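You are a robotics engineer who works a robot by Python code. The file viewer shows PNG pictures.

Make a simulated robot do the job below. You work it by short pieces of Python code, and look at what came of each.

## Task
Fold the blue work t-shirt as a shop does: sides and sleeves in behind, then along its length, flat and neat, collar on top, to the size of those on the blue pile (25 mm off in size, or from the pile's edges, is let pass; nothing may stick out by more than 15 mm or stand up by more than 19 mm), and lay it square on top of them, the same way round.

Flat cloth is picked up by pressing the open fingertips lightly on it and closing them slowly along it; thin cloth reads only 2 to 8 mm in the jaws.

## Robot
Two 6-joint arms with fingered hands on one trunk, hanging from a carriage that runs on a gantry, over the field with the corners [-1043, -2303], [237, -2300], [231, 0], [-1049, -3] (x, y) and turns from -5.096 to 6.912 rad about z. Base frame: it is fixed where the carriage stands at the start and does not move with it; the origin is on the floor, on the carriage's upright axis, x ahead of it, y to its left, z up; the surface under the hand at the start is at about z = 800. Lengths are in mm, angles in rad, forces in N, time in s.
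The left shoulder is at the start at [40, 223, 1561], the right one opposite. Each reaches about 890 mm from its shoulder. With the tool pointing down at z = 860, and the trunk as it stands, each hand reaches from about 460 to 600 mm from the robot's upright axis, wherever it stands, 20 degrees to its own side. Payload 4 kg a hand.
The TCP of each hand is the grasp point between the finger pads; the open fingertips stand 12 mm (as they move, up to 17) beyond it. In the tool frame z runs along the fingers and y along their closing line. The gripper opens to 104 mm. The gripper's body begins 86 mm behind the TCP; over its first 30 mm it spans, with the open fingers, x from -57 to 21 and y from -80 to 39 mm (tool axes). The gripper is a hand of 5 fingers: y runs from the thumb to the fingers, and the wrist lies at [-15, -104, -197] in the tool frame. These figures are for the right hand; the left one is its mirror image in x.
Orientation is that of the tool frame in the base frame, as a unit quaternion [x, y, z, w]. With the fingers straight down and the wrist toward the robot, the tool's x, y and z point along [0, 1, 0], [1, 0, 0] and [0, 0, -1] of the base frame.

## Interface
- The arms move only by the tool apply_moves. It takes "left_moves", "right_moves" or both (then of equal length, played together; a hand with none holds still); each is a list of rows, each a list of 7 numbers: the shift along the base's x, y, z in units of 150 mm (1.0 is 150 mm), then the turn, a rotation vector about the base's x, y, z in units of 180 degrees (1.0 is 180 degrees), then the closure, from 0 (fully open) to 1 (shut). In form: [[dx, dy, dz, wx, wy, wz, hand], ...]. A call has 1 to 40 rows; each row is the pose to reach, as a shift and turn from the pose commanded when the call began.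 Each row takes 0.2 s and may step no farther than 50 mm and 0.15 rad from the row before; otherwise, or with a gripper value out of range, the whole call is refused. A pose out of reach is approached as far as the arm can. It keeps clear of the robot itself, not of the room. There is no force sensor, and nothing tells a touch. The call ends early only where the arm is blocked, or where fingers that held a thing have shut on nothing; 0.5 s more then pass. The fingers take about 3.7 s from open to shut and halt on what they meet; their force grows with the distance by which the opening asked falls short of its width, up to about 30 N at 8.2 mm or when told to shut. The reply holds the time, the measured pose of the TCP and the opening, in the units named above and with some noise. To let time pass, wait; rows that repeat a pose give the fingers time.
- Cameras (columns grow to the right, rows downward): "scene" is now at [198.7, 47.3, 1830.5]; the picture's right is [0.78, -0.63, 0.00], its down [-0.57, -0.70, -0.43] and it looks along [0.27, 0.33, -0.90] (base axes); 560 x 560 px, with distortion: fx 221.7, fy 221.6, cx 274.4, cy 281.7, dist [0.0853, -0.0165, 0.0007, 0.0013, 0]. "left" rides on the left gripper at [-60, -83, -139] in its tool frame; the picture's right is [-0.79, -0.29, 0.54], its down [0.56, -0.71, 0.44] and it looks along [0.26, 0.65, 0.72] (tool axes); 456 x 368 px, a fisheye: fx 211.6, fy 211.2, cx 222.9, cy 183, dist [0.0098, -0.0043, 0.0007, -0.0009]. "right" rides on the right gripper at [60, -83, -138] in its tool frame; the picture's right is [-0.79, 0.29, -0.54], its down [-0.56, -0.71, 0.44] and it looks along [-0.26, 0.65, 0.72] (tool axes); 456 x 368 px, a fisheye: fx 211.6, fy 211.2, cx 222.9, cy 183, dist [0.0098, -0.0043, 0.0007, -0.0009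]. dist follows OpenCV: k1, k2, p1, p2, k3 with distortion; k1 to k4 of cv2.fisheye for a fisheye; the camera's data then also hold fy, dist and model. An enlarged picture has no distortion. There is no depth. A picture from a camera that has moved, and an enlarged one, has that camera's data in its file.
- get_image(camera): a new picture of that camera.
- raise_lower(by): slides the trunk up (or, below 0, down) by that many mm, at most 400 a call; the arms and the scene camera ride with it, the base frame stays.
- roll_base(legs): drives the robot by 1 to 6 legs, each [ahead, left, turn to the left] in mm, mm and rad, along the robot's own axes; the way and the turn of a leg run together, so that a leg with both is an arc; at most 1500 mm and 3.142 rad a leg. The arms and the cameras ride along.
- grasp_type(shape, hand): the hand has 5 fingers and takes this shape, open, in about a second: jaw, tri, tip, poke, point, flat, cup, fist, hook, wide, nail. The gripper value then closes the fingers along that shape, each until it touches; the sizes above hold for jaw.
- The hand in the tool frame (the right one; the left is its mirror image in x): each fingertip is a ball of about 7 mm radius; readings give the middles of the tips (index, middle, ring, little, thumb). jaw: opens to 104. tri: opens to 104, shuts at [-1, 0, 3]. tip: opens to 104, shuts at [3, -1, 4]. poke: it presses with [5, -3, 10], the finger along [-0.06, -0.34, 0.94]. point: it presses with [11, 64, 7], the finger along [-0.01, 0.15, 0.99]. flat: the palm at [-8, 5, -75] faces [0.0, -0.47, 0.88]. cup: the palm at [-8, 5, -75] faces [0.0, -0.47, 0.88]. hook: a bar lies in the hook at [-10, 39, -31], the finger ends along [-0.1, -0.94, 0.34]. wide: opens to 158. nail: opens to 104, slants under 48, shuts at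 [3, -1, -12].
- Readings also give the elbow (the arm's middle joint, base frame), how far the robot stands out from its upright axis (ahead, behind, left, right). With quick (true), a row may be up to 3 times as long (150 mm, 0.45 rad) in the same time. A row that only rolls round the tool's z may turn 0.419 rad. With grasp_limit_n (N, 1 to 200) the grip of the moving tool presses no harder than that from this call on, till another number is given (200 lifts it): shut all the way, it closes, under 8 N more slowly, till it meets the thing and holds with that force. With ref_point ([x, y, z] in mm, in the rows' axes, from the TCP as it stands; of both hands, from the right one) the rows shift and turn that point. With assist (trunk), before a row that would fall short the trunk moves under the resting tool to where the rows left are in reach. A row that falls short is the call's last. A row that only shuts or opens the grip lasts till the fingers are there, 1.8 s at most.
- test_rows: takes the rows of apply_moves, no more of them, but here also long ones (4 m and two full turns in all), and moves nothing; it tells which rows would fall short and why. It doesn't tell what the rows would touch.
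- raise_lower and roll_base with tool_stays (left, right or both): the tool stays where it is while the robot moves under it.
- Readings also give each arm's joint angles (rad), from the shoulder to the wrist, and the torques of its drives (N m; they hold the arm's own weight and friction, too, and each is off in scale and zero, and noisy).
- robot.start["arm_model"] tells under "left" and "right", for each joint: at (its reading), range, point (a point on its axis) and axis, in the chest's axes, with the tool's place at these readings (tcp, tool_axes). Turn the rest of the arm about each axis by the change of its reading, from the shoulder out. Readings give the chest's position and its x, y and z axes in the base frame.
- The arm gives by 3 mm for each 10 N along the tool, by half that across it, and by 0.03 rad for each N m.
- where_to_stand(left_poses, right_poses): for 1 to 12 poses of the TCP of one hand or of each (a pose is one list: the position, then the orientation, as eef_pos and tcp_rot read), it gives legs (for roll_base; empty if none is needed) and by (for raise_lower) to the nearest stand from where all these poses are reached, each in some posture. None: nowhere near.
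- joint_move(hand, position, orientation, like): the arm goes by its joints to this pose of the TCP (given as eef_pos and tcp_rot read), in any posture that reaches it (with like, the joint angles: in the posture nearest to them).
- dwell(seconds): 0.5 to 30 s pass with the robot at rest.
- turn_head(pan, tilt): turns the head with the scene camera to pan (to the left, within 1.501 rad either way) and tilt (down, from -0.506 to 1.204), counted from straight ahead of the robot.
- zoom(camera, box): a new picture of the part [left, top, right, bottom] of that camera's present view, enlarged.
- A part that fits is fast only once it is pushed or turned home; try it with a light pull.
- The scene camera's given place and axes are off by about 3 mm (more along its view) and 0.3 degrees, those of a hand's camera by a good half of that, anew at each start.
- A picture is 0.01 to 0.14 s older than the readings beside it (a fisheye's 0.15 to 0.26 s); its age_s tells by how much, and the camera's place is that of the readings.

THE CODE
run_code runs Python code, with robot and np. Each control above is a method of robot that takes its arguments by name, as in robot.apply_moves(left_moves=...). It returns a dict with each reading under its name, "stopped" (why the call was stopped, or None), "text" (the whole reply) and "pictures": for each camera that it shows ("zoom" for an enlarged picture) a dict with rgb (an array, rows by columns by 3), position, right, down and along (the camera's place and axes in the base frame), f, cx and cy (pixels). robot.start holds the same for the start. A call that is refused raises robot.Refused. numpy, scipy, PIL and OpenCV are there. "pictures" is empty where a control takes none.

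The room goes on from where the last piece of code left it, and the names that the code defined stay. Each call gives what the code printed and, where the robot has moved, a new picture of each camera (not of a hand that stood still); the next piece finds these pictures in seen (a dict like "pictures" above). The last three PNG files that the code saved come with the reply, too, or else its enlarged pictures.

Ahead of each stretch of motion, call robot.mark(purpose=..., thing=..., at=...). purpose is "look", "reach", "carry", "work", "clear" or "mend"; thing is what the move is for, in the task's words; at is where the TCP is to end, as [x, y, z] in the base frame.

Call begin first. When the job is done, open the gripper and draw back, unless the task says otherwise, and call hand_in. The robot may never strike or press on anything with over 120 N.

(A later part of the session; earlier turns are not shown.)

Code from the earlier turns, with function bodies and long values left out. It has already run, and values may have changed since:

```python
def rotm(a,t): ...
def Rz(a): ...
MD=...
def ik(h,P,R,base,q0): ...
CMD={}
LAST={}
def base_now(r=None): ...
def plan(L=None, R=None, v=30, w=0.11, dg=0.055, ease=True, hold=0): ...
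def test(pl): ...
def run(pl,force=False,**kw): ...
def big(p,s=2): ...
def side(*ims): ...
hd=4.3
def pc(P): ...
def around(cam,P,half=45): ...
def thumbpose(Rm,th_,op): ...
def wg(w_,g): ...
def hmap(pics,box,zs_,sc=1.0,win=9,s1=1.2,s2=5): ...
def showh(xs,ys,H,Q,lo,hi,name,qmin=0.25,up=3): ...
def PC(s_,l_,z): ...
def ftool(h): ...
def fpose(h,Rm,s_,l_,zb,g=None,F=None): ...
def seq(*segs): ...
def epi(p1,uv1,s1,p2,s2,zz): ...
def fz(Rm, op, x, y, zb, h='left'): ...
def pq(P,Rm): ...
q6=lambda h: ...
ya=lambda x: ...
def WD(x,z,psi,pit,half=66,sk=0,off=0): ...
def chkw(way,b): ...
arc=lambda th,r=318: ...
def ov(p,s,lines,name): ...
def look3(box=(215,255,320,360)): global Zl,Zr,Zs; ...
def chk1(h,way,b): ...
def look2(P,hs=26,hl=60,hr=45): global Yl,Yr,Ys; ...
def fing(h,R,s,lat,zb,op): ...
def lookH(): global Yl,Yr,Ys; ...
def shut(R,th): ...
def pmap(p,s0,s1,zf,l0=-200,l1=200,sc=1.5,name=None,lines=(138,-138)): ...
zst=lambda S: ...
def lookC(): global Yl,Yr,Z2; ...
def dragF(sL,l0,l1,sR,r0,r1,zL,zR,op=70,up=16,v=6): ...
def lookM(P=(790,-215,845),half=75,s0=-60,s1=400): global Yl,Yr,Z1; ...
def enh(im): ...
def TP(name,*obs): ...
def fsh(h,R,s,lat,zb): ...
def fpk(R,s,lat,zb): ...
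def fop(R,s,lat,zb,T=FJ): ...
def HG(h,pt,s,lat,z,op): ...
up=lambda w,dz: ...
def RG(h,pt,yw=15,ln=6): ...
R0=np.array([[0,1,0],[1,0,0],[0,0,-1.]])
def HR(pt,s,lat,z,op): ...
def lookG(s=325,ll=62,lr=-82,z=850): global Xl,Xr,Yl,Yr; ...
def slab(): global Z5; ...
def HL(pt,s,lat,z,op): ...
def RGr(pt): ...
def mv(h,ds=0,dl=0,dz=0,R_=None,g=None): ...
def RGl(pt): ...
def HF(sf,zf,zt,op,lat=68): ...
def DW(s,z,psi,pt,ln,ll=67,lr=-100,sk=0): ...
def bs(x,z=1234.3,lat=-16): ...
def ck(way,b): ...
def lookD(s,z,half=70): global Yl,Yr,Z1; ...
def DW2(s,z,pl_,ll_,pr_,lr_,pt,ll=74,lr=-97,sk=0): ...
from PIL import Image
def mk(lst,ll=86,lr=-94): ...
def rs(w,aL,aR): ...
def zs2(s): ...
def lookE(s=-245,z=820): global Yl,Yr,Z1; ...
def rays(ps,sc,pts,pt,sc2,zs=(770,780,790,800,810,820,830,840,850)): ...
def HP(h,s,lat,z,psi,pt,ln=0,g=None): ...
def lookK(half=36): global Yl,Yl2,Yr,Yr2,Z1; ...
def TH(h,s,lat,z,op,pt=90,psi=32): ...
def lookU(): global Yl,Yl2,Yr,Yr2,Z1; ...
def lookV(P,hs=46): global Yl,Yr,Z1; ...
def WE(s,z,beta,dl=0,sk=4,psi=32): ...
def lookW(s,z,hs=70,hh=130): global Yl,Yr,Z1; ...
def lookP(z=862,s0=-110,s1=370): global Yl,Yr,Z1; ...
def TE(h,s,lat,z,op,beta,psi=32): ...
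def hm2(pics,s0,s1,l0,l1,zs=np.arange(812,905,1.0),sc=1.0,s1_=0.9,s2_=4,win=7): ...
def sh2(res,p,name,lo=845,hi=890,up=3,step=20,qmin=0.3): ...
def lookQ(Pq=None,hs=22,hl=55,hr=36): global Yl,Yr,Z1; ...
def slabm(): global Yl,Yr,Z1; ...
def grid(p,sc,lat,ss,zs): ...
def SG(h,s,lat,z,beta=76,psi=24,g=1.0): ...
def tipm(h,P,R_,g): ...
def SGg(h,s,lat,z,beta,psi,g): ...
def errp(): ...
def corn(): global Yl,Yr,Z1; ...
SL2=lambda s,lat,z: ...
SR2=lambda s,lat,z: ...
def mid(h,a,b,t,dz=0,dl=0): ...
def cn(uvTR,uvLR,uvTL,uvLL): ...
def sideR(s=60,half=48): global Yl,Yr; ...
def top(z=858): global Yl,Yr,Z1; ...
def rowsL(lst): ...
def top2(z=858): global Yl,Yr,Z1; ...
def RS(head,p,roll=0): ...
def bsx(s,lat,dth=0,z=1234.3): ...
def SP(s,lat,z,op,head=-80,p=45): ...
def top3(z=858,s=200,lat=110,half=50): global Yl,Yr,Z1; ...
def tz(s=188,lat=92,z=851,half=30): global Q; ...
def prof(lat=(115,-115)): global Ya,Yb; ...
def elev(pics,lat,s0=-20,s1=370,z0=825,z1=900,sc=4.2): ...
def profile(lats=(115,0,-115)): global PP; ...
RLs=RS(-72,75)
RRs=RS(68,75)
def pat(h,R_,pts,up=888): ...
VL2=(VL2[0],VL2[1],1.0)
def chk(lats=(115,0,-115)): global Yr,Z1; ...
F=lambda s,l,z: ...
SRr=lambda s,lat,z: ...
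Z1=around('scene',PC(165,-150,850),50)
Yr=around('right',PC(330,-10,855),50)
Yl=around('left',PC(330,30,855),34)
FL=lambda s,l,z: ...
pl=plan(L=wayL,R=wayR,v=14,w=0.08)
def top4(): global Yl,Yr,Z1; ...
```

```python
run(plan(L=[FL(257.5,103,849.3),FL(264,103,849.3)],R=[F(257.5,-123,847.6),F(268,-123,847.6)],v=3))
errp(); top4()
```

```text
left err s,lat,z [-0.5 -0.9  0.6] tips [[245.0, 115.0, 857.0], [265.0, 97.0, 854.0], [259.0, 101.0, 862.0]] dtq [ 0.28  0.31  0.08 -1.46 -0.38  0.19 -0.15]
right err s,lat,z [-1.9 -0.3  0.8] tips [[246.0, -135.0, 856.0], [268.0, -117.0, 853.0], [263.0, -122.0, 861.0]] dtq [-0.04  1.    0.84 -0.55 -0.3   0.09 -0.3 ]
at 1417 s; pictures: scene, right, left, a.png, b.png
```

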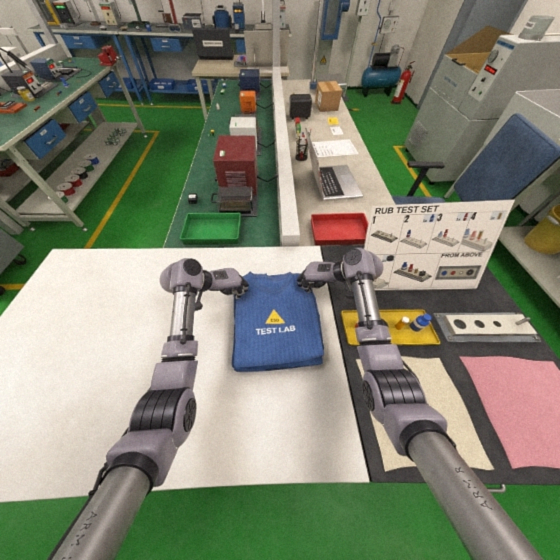

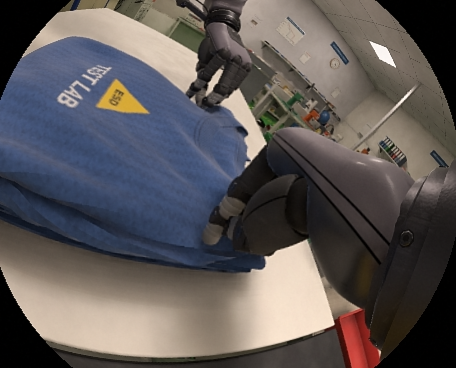

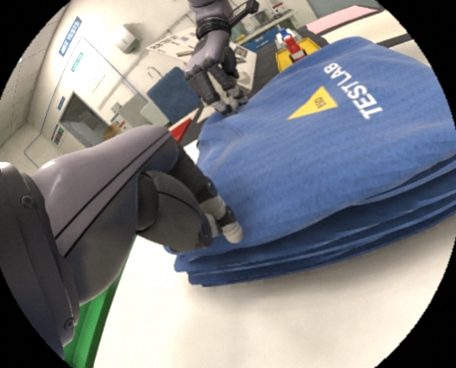

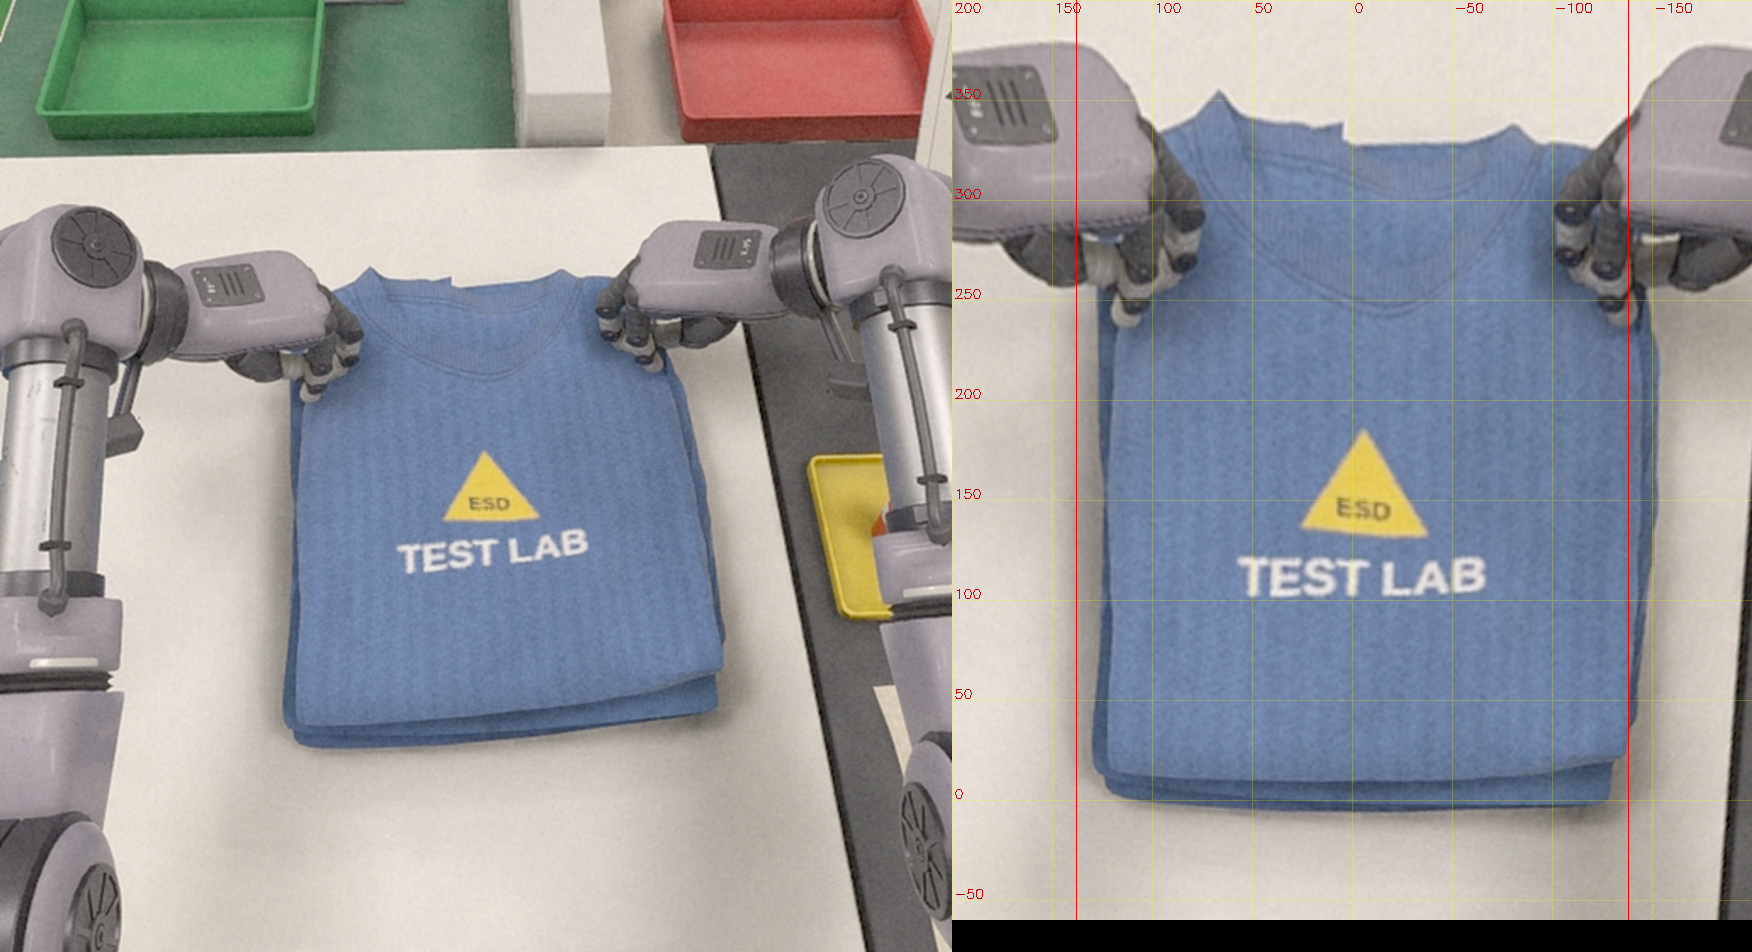

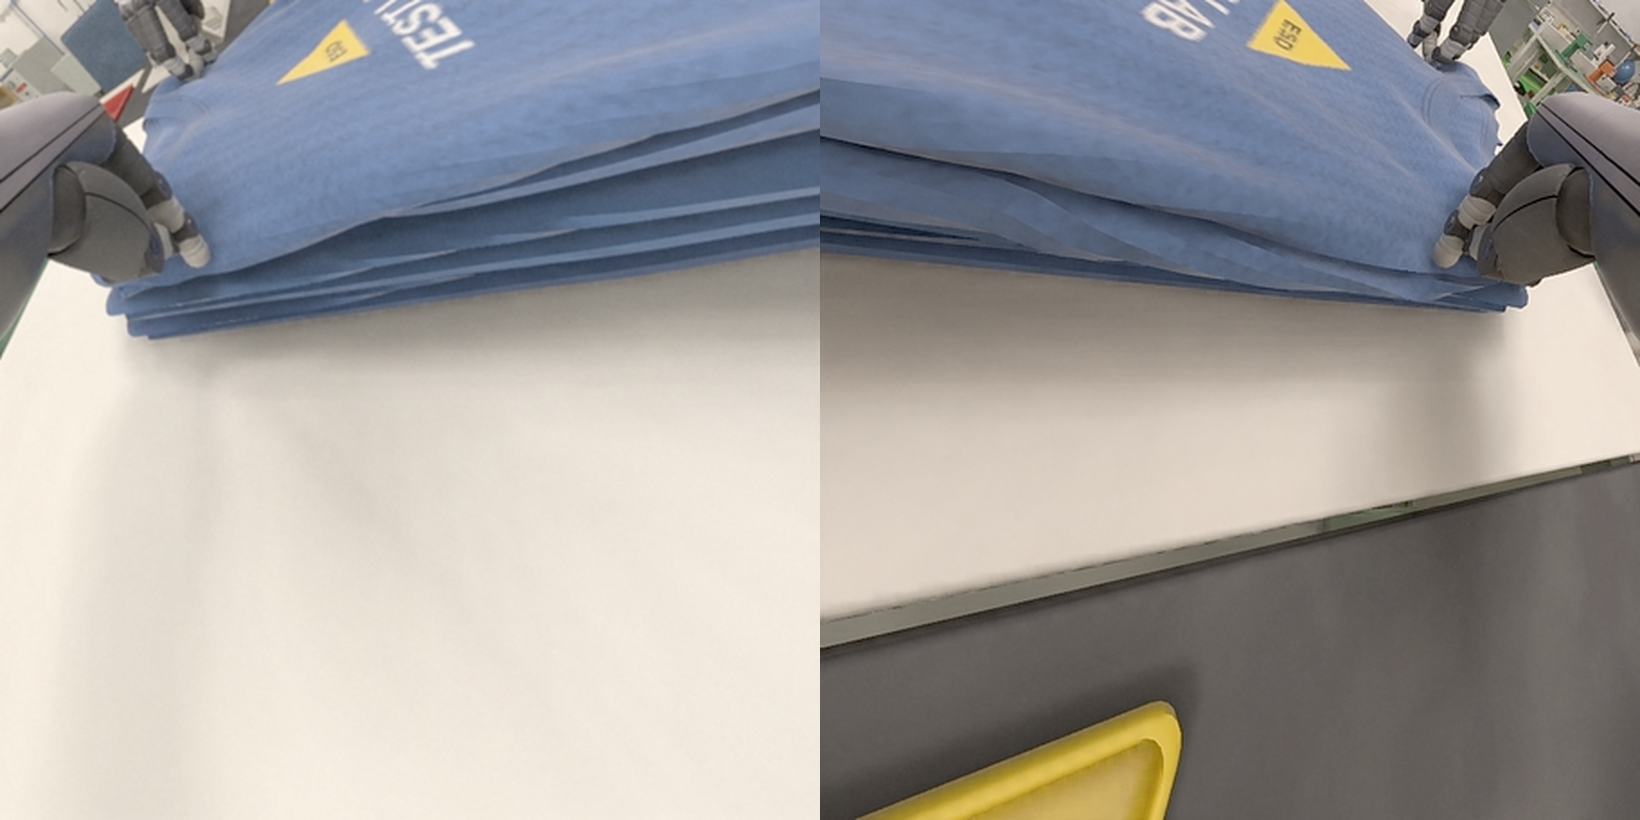

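```python
Zprev=Z1
robot.mark(purpose='mend',thing='top shirt of the blue pile, slid 6 mm',at=[float(x) for x in FL(256,103,849.3)[0]])
run(plan(L=[FL(256,103,849.1)],R=[F(257,-123,847.4)],v=3))
errp(); top4()
```

```text
left err s,lat,z [ 0.9 -0.7  1.2] tips [[238.0, 115.0, 857.0], [258.0, 97.0, 855.0], [253.0, 102.0, 862.0]] dtq [-1.15  0.25  0.1  -0.62  0.05 -0.48  0.01]
right err s,lat,z [ 0.3 -0.2  1.1] tips [[237.0, -135.0, 856.0], [260.0, -117.0, 853.0], [254.0, -121.0, 861.0]] dtq [ 0.03  0.17  0.31 -1.04 -0.07 -0.75 -0.07]
at 1420 s; pictures: scene, right, left, a.png, b.png
```

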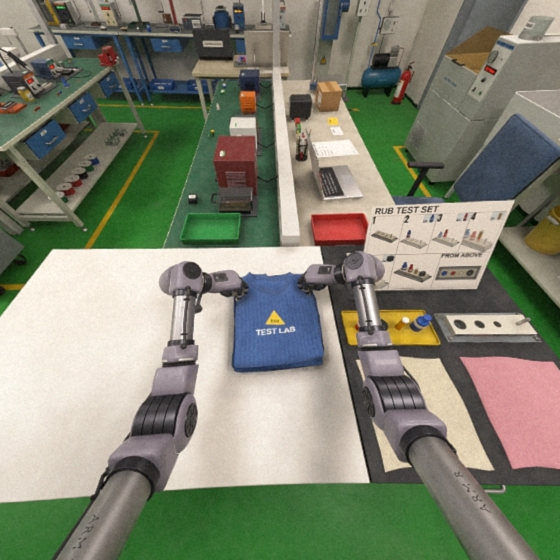

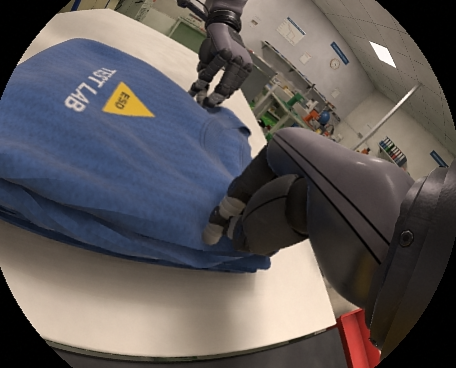

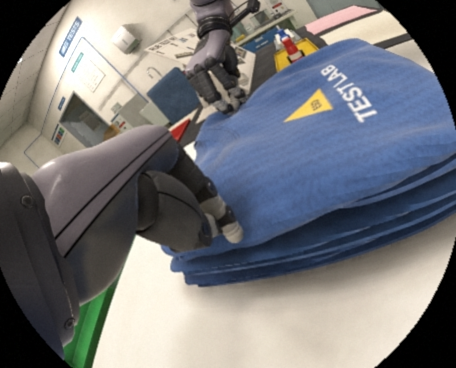

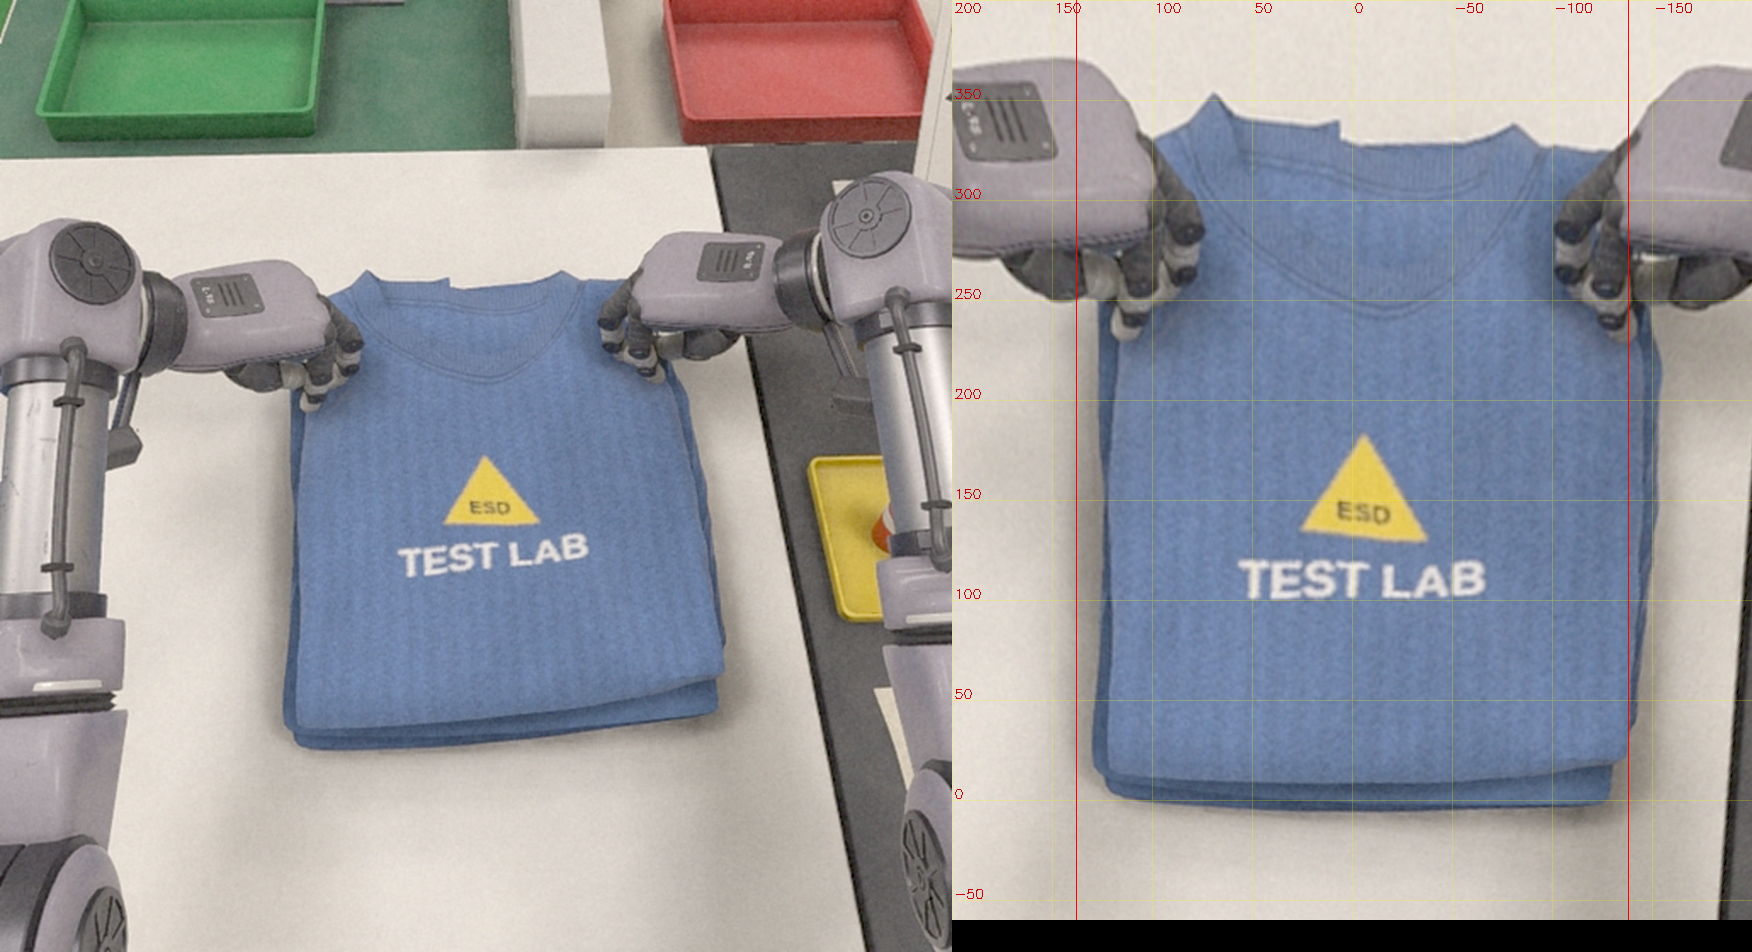

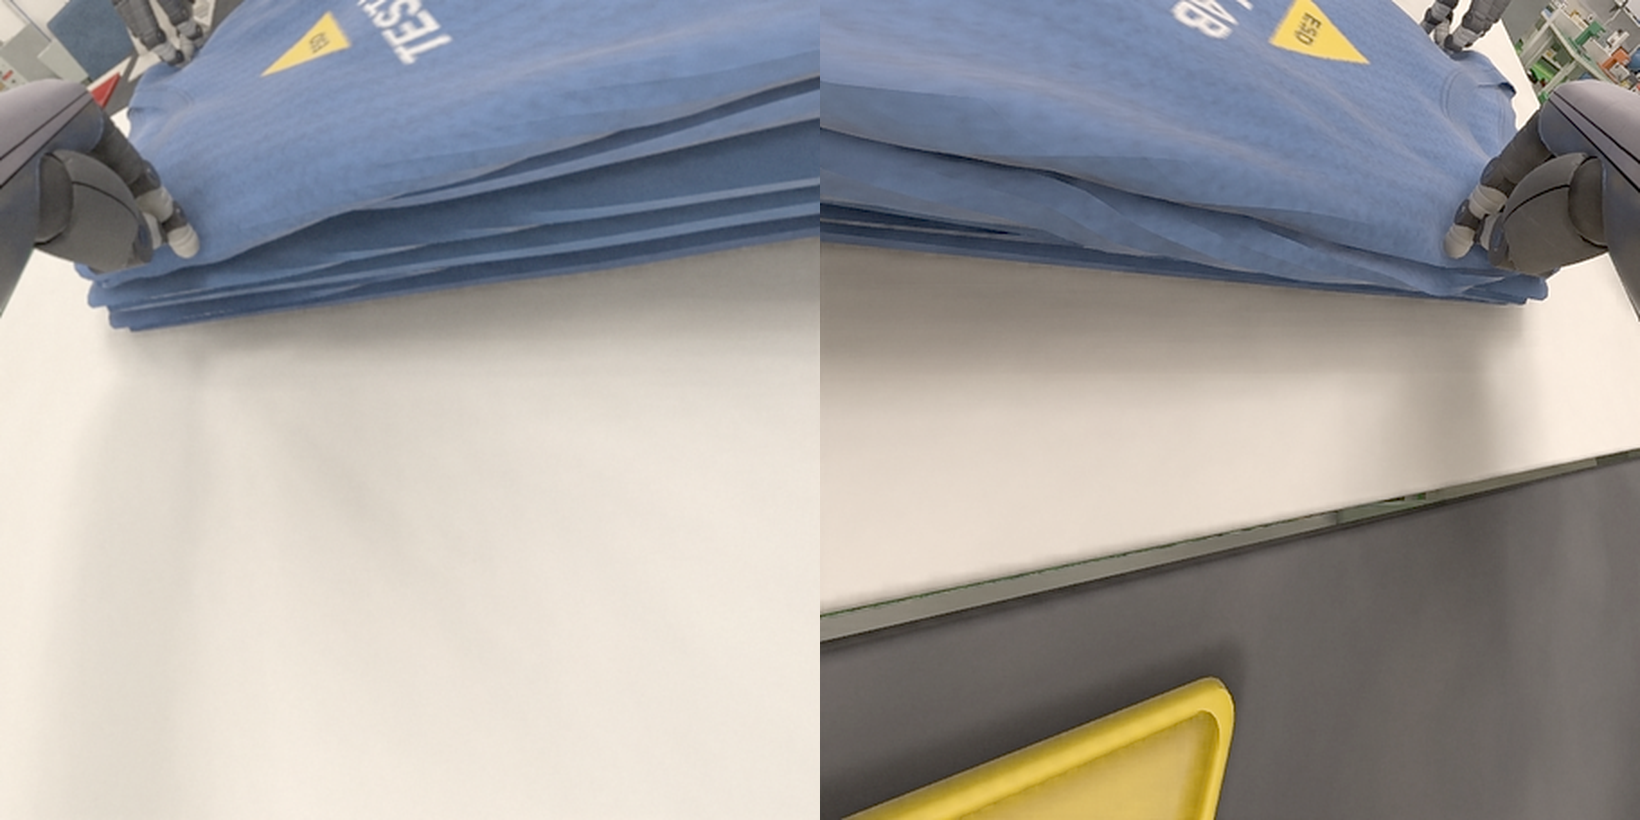

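```python
print('VL2',np.round(pc(VL2[0])),np.round(VL2[1],2),VL2[2])
print('RLs',np.round(RLs,2)); print('RRs',np.round(RRs,2))
for h in('left','right'): print(h,np.round(pc(CMD[h]['P']),1))
```

```text
VL2 [215. 236. 886.] [[ 0.77  0.33  0.54]
 [ 0.63 -0.4  -0.66]
 [ 0.    0.86 -0.52]] 1.0
RLs [[ 0.93  0.37  0.1 ]
 [ 0.38 -0.89 -0.24]
 [ 0.    0.26 -0.97]]
RRs [[-0.95  0.29  0.08]
 [ 0.3   0.92  0.25]
 [ 0.    0.26 -0.97]]
left [244.8 105.3 857.4]
right [ 245.6 -124.5  855.7]
at 1420 s; pictures: none, as the robot has not moved
```

```python
import linecache
ks=[k for k in linecache.cache if k.startswith('<') or 'piece' in k or 'code' in k.lower()]
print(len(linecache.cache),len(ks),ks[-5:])
hits=[]
for k in linecache.cache:
    e=linecache.cache[k]
    if len(e)<3: continue
    src=''.join(e[2])
    if 'SP(' in src and len(src)<3000: hits.append((k,src))
print(len(hits))
for k,s in hits[-14:]: print('-----',k); print(s)
```

```text
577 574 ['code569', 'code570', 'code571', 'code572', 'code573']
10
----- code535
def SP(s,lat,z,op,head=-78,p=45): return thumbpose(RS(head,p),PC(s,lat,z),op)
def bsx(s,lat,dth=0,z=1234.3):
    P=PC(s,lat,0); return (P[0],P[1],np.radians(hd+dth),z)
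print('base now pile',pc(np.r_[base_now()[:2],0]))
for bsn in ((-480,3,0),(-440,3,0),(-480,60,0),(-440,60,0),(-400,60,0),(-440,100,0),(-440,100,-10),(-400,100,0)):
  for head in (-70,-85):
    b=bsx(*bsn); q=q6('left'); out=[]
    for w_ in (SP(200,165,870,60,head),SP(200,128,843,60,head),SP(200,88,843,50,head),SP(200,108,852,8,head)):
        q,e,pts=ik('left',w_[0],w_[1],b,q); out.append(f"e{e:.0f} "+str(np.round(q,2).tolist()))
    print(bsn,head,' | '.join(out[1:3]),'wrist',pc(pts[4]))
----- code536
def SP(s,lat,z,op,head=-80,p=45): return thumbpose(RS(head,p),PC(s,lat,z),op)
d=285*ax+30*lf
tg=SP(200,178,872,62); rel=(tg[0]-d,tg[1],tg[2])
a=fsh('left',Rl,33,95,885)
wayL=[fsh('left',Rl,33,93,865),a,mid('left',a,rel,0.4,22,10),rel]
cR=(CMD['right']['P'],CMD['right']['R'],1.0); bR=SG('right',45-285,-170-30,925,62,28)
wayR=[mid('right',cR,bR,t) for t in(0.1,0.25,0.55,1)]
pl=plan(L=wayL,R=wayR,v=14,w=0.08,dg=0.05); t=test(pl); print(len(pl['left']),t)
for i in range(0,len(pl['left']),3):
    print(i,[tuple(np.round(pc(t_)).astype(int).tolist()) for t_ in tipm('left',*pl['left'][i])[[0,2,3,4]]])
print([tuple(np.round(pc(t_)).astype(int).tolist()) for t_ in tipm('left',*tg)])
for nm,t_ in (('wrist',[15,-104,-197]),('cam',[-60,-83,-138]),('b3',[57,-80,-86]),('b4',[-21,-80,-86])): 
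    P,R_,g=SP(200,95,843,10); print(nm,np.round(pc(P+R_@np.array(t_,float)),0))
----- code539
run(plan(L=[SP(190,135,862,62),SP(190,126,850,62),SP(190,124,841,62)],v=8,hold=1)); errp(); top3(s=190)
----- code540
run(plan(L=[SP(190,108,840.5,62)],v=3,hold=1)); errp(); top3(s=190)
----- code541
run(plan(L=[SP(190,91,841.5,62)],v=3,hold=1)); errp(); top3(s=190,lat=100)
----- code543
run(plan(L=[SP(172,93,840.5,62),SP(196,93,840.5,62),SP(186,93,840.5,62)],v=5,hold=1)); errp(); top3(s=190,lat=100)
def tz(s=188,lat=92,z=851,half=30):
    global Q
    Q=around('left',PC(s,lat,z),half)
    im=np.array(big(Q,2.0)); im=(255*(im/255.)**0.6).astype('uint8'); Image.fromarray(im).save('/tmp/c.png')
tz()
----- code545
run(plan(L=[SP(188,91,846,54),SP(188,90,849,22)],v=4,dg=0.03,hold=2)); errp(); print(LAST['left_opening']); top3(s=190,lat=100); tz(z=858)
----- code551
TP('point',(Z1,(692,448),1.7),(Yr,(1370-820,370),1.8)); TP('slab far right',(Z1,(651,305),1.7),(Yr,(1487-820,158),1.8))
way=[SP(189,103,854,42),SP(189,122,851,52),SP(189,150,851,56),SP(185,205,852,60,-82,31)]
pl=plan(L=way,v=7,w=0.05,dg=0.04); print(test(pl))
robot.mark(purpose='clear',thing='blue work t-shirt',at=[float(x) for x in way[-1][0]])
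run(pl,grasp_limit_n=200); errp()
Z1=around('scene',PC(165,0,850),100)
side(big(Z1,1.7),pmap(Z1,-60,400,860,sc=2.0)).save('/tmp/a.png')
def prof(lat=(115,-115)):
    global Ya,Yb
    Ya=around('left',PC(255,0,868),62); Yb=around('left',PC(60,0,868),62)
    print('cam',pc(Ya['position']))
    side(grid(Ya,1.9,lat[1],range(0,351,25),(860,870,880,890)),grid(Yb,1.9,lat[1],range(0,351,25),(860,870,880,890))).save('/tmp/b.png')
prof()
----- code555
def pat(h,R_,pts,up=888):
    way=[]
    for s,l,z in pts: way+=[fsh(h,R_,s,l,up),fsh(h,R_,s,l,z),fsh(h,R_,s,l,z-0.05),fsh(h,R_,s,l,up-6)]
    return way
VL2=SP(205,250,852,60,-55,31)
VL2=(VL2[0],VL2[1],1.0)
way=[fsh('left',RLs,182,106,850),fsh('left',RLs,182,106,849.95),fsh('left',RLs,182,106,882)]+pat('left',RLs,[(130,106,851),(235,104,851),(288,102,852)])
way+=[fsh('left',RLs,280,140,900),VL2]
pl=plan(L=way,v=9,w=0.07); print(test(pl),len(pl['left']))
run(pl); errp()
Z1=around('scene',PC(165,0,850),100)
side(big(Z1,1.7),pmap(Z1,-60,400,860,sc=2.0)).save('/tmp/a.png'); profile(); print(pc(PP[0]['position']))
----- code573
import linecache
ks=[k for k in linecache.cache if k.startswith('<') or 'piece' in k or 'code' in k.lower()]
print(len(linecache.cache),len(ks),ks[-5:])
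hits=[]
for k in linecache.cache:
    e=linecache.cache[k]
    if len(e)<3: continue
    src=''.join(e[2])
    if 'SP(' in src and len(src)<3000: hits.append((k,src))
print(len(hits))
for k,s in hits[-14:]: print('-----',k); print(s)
at 1420 s; pictures: none, as the robot has not moved
```

```python
A=around('scene',PC(300,-350,920),60); B=around('left',PC(300,-380,930),60)
side(big(A,1.6),big(B,1.8)).save('/tmp/a.png')
print(A['rgb'].shape,B['rgb'].shape)
for h in('left','right'):
    q,e,pts=ik(h,CMD[h]['P'],CMD[h]['R'],(*base_now(),1234.3),q6(h)); print(h,np.round([pc(p) for p in pts]))
print(pc(A['position']),pc(B['position']))
```

```text
(560, 560, 3) (456, 456, 3)
left [[-360.  186. 1234.]
 [-360.  257. 1234.]
 [-107.  227. 1001.]
 [  -4.  221. 1002.]
 [ 212.  254. 1021.]
 [ 225.  213.  987.]]
right [[-360. -119. 1234.]
 [-360. -189. 1234.]
 [-113. -217.  995.]
 [ -10. -222.  997.]
 [ 203. -271. 1019.]
 [ 219. -231.  985.]]
[-168.1   26.3 1515.7] [151.2 197.  970.3]
at 1423 s; pictures: a.png
```

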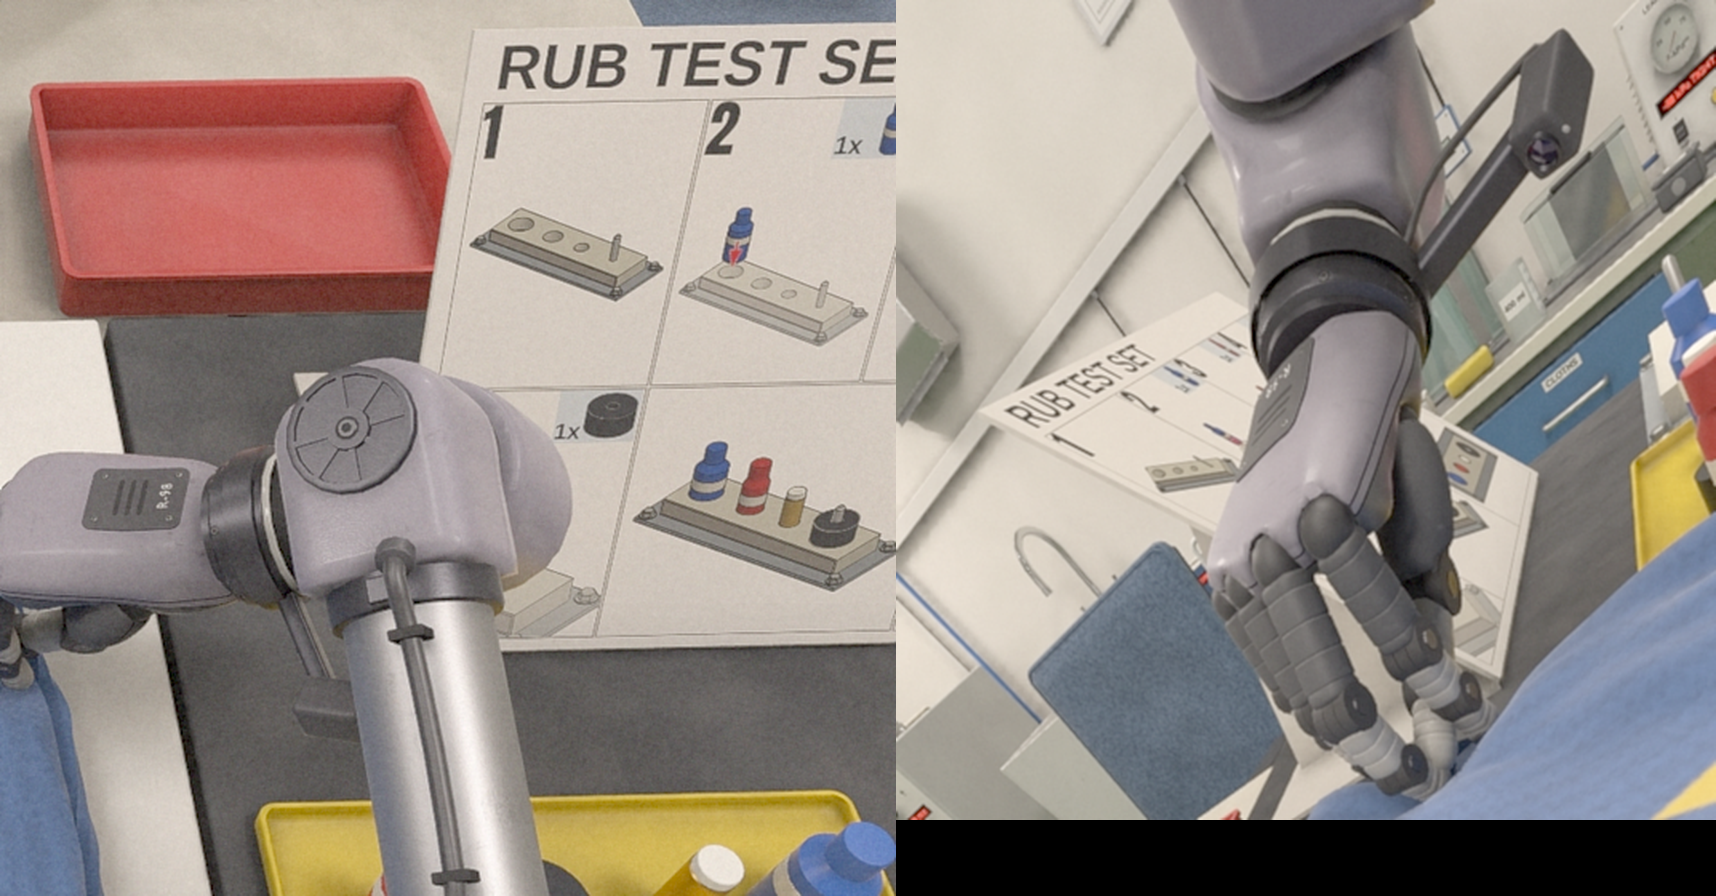

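```python
TP('sign top-left',(A,(473,30),1.6),(B,(979-896,411),1.8))
for nm,t_ in (('wrist',[-15,-104,-197]),('cam',[60,-83,-138])):
    print(nm,np.round(pc(CMD['right']['P']+CMD['right']['R']@np.array(t_,float))))
```

```text
sign top-left base [1042.8 -535.8 1067.4] pile [ 414.3 -342.8 1067.4] e 0.1
wrist [ 203. -270. 1019.]
cam [ 147. -210.  968.]
at 1423 s; pictures: none, as the robot has not moved
```

```python
def RSr(head,p): return Rz(np.radians(hd+head))@rotm([0,1,0],-np.radians(90-p))@R0
def SPr(s,lat,z,op,head=65,p=60): return thumbpose(RSr(head,p),PC(s,lat,z),op)
tL=SP(300,165,866,56,-75,45); tR=SPr(298,-172,872,50)
aL=FL(257,105,880); aR=F(258,-125,880)
wayL=[FL(256.5,103,862),aL,mid('left',aL,tL,0.5,8,0),tL]
wayR=[F(257.5,-123,862),aR,mid('right',aR,tR,0.5,8,0),tR]
b=(*base_now(),1234.3)
for h,way in(('left',wayL),('right',wayR)):
    q=q6(h)
    for w_ in way:
        q,e,pts=ik(h,w_[0],w_[1],b,q); sg=1 if h=='right' else -1
        print(h,round(e),np.round(q,2),'elbow',np.round(pc(pts[3])),'wrist',np.round(pc(pts[4])),'cam',np.round(pc(w_[0]+w_[1]@np.array([60*sg,-83,-138.]))),'tips',np.round([pc(t) for t in tipm(h,*w_)[[0,2,4]]]).tolist())
pl=plan(L=wayL,R=wayR,v=9,w=0.07,dg=0.05); print(test(pl),len(pl['left']))
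```

```text
left 0 [ 0.74 -0.09  1.17  0.77 -1.52 -1.09] elbow [  -2.  220. 1007.] wrist [ 212.  254. 1034.] cam [152. 197. 982.] tips [[242.0, 96.0, 868.0], [272.0, 106.0, 872.0], [243.0, 112.0, 865.0]]
left 0 [ 0.76 -0.09  1.2   0.77 -1.56 -1.05] elbow [  -0.  222. 1015.] wrist [ 213.  256. 1052.] cam [ 153.  199. 1000.] tips [[242.0, 98.0, 886.0], [273.0, 108.0, 890.0], [244.0, 114.0, 883.0]]
left 0 [ 0.85  0.05  0.96  1.15 -1.43 -1.25] elbow [  20.  277. 1023.] wrist [ 237.  310. 1018.] cam [179. 243. 977.] tips [[274.0, 104.0, 906.0], [308.0, 115.0, 910.0], [271.0, 142.0, 886.0]]
left 22 [ 1.09  0.13  0.34  1.51 -1.4  -1.7 ] elbow [  32.  314. 1029.] wrist [241. 346. 970.] cam [208. 278. 932.] tips [[305.0, 114.0, 916.0], [340.0, 126.0, 919.0], [300.0, 165.0, 866.0]]
right 0 [ 0.72  0.08  1.21  0.9  -1.53 -1.07] elbow [  -9. -222. 1003.] wrist [ 203. -271. 1034.] cam [ 147. -210.  982.] tips [[244.0, -115.0, 868.0], [273.0, -127.0, 872.0], [244.0, -131.0, 865.0]]
right 0 [ 0.73  0.09  1.25  0.9  -1.56 -1.04] elbow [  -6. -224. 1011.] wrist [ 204. -273. 1052.] cam [ 148. -212. 1000.] tips [[244.0, -117.0, 886.0], [274.0, -129.0, 890.0], [244.0, -133.0, 883.0]]
right 0 [ 0.81  0.14  1.07  1.06 -1.45 -1.13] elbow [  10. -249. 1024.] wrist [ 223. -300. 1040.] cam [ 171. -232.  993.] tips [[279.0, -116.0, 902.0], [310.0, -131.0, 906.0], [271.0, -153.0, 887.0]]
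right 0 [ 0.96  0.18  0.7   1.23 -1.34 -1.36] elbow [  34. -269. 1045.] wrist [ 243. -325. 1010.] cam [ 196. -250.  969.] tips [[314.0, -118.0, 904.0], [347.0, -134.0, 907.0], [298.0, -172.0, 872.0]]
['left hand would fall short: row 14, 15, 16 (row 14: the arm is stretched; short by 4.0 mm and 0.035 rad; the last pose is in reach with the trunk moved by -100.0 mm; with assist the robot looks for a place from which the rows are in reach)'] 16
at 1425 s; pictures: scene
```

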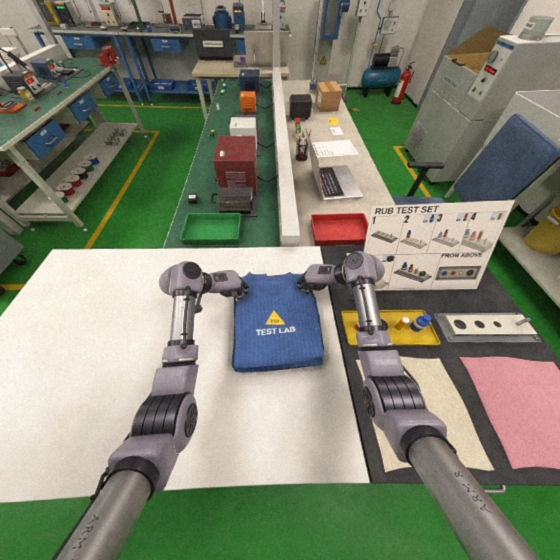

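```python
for head,p in((-60,45),(-55,45),(-50,45),(-55,50)):
    q=q6('left'); out=[]
    for w_ in (SP(280,158,866,56,head,p),SP(295,128,848,56,head,p),SP(310,104,848,50,head,p),SP(332,104,854,6,head,p)):
        q,e,pts=ik('left',w_[0],w_[1],b,q); out.append(f"e{e:.0f} {np.round(q,2).tolist()}")
    print(head,p,' | '.join(out),'wrist',np.round(pc(pts[4])))
for head,p in((60,55),(55,50),(50,50),(50,45)):
    q=q6('right'); out=[]
    for w_ in (SPr(272,-172,866,56,head,p),SPr(290,-145,848,56,head,p),SPr(305,-122,848,50,head,p),SPr(327,-122,854,6,head,p)):
        q,e,pts=ik('right',w_[0],w_[1],b,q); out.append(f"e{e:.0f} q4 {q[2]:.2f} q6 {q[4]:.2f} q7 {q[5]:.2f} wr {np.round(pc(pts[4])).tolist()} cam {np.round(pc(w_[0]+w_[1]@np.array([60,-83,-138.]))).tolist()}")
    print(head,p); print('\n'.join(out))
print(MD['left']['lo'],MD['left']['hi'])
```

```text
-60 45 e0 [0.68, 0.11, 1.09, 1.41, -1.14, -1.29] | e0 [0.76, 0.06, 0.9, 1.41, -1.1, -1.4] | e0 [0.84, 0.02, 0.73, 1.42, -1.07, -1.48] | e6 [1.12, 0.05, 0.25, 1.59, -1.07, -1.82] wrist [234. 290. 933.]
-55 45 e0 [0.62, 0.1, 1.19, 1.34, -1.06, -1.21] | e0 [0.68, 0.04, 1.04, 1.34, -1.02, -1.31] | e0 [0.75, -0.0, 0.91, 1.34, -0.98, -1.37] | e0 [0.85, 0.03, 0.69, 1.44, -0.98, -1.51] wrist [225. 283. 930.]
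-50 45 e0 [0.56, 0.07, 1.28, 1.26, -0.98, -1.13] | e0 [0.62, 0.01, 1.14, 1.26, -0.93, -1.23] | e0 [0.68, -0.03, 1.03, 1.26, -0.9, -1.28] | e0 [0.75, 0.0, 0.88, 1.35, -0.89, -1.38] wrist [210. 273. 930.]
-55 50 e0 [0.64, 0.07, 1.21, 1.21, -1.09, -1.12] | e0 [0.7, 0.01, 1.05, 1.2, -1.04, -1.22] | e0 [0.76, -0.03, 0.93, 1.2, -1.0, -1.27] | e0 [0.85, 0.0, 0.75, 1.28, -0.99, -1.39] wrist [229. 277. 947.]
60 55
e0 q4 1.08 q6 -1.26 q7 -1.20 wr [200.0, -327.0, 991.0] cam [160.0, -245.0, 954.0]
e0 q4 0.91 q6 -1.21 q7 -1.29 wr [217.0, -300.0, 973.0] cam [178.0, -218.0, 936.0]
e0 q4 0.78 q6 -1.18 q7 -1.35 wr [231.0, -280.0, 971.0] cam [192.0, -198.0, 935.0]
e3 q4 0.45 q6 -1.16 q7 -1.54 wr [242.0, -294.0, 966.0] cam [205.0, -213.0, 928.0]
55 50
e0 q4 1.17 q6 -1.15 q7 -1.18 wr [180.0, -329.0, 976.0] cam [150.0, -241.0, 944.0]
e0 q4 1.02 q6 -1.11 q7 -1.27 wr [198.0, -302.0, 958.0] cam [168.0, -214.0, 926.0]
e0 q4 0.92 q6 -1.09 q7 -1.31 wr [212.0, -281.0, 956.0] cam [182.0, -193.0, 924.0]
e0 q4 0.69 q6 -1.09 q7 -1.45 wr [224.0, -294.0, 948.0] cam [194.0, -207.0, 916.0]
50 50
e0 q4 1.27 q6 -1.06 q7 -1.09 wr [167.0, -320.0, 976.0] cam [145.0, -230.0, 944.0]
e0 q4 1.13 q6 -1.03 q7 -1.18 wr [185.0, -293.0, 958.0] cam [163.0, -203.0, 926.0]
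e0 q4 1.04 q6 -1.00 q7 -1.21 wr [198.0, -272.0, 956.0] cam [176.0, -182.0, 924.0]
e0 q4 0.89 q6 -1.00 q7 -1.31 wr [210.0, -285.0, 947.0] cam [187.0, -195.0, 916.0]
50 45
e0 q4 1.25 q6 -1.02 q7 -1.18 wr [161.0, -327.0, 959.0] cam [141.0, -235.0, 932.0]
e0 q4 1.11 q6 -1.00 q7 -1.27 wr [179.0, -300.0, 941.0] cam [159.0, -208.0, 914.0]
e0 q4 1.02 q6 -0.98 q7 -1.31 wr [193.0, -279.0, 939.0] cam [172.0, -187.0, 912.0]
e0 q4 0.84 q6 -0.99 q7 -1.43 wr [205.0, -291.0, 930.0] cam [184.0, -199.0, 903.0]
[-1.15192 -0.40143  0.25    -2.86234 -2.00713 -3.00197] [2.96706 2.56563 2.51327 2.86234 2.00713 3.00197]
at 1425 s; pictures: none, as the robot has not moved
```

```python
SL=lambda s,lat,z,op,p=45: SP(s,lat,z,op,-55,p)
SR_=lambda s,lat,z,op,p=53: SPr(s,lat,z,op,55,p)
tL=SL(282,156,866,50); tR=SR_(275,-170,870,50)
aL=FL(256,106,880); aR=F(257,-126,880)
wayL=[FL(256.5,103,862),aL,mid('left',aL,tL,0.5,8,0),tL]
wayR=[F(257.5,-123,862),aR,mid('right',aR,tR,0.5,8,0),tR]
pl=plan(L=wayL,R=wayR,v=9,w=0.07,dg=0.05); print(test(pl),len(pl['left']))
robot.mark(purpose='reach',thing='blue work t-shirt: shoulder corners of its upper half',at=[float(x) for x in tL[0]])
run(pl)
T0={h:np.array(LAST[h+'_joint torques']) for h in('left','right')}; errp()
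def sh(hl=50,hr=50,sl=305,sr=300):
    global Z1,Yl,Yr
    Z1=around('scene',PC(165,0,850),100)
    side(big(Z1,1.7),pmap(Z1,-60,400,860,sc=2.0)).save('/tmp/a.png')
    Yl=around('left',PC(sl,112,852),hl); Yr=around('right',PC(sr,-135,852),hr)
    im=np.array(side(big(Yl,1.9),big(Yr,1.9))); Image.fromarray((255*(im/255.)**0.7).astype('uint8')).save('/tmp/b.png')
sh(70,70)
```

```text
['every row is in reach'] 15
left err s,lat,z [-0.6 -0.2 -0.7] tips [[302.0, 115.0, 909.0], [316.0, 125.0, 910.0], [283.0, 154.0, 868.0]] dtq [0. 0. 0. 0. 0. 0. 0.]
right err s,lat,z [-1.3 -0.1 -0.5] tips [[296.0, -124.0, 907.0], [311.0, -134.0, 906.0], [274.0, -168.0, 871.0]] dtq [0. 0. 0. 0. 0. 0. 0.]
at 1430 s; pictures: scene, right, left, a.png, b.png
```

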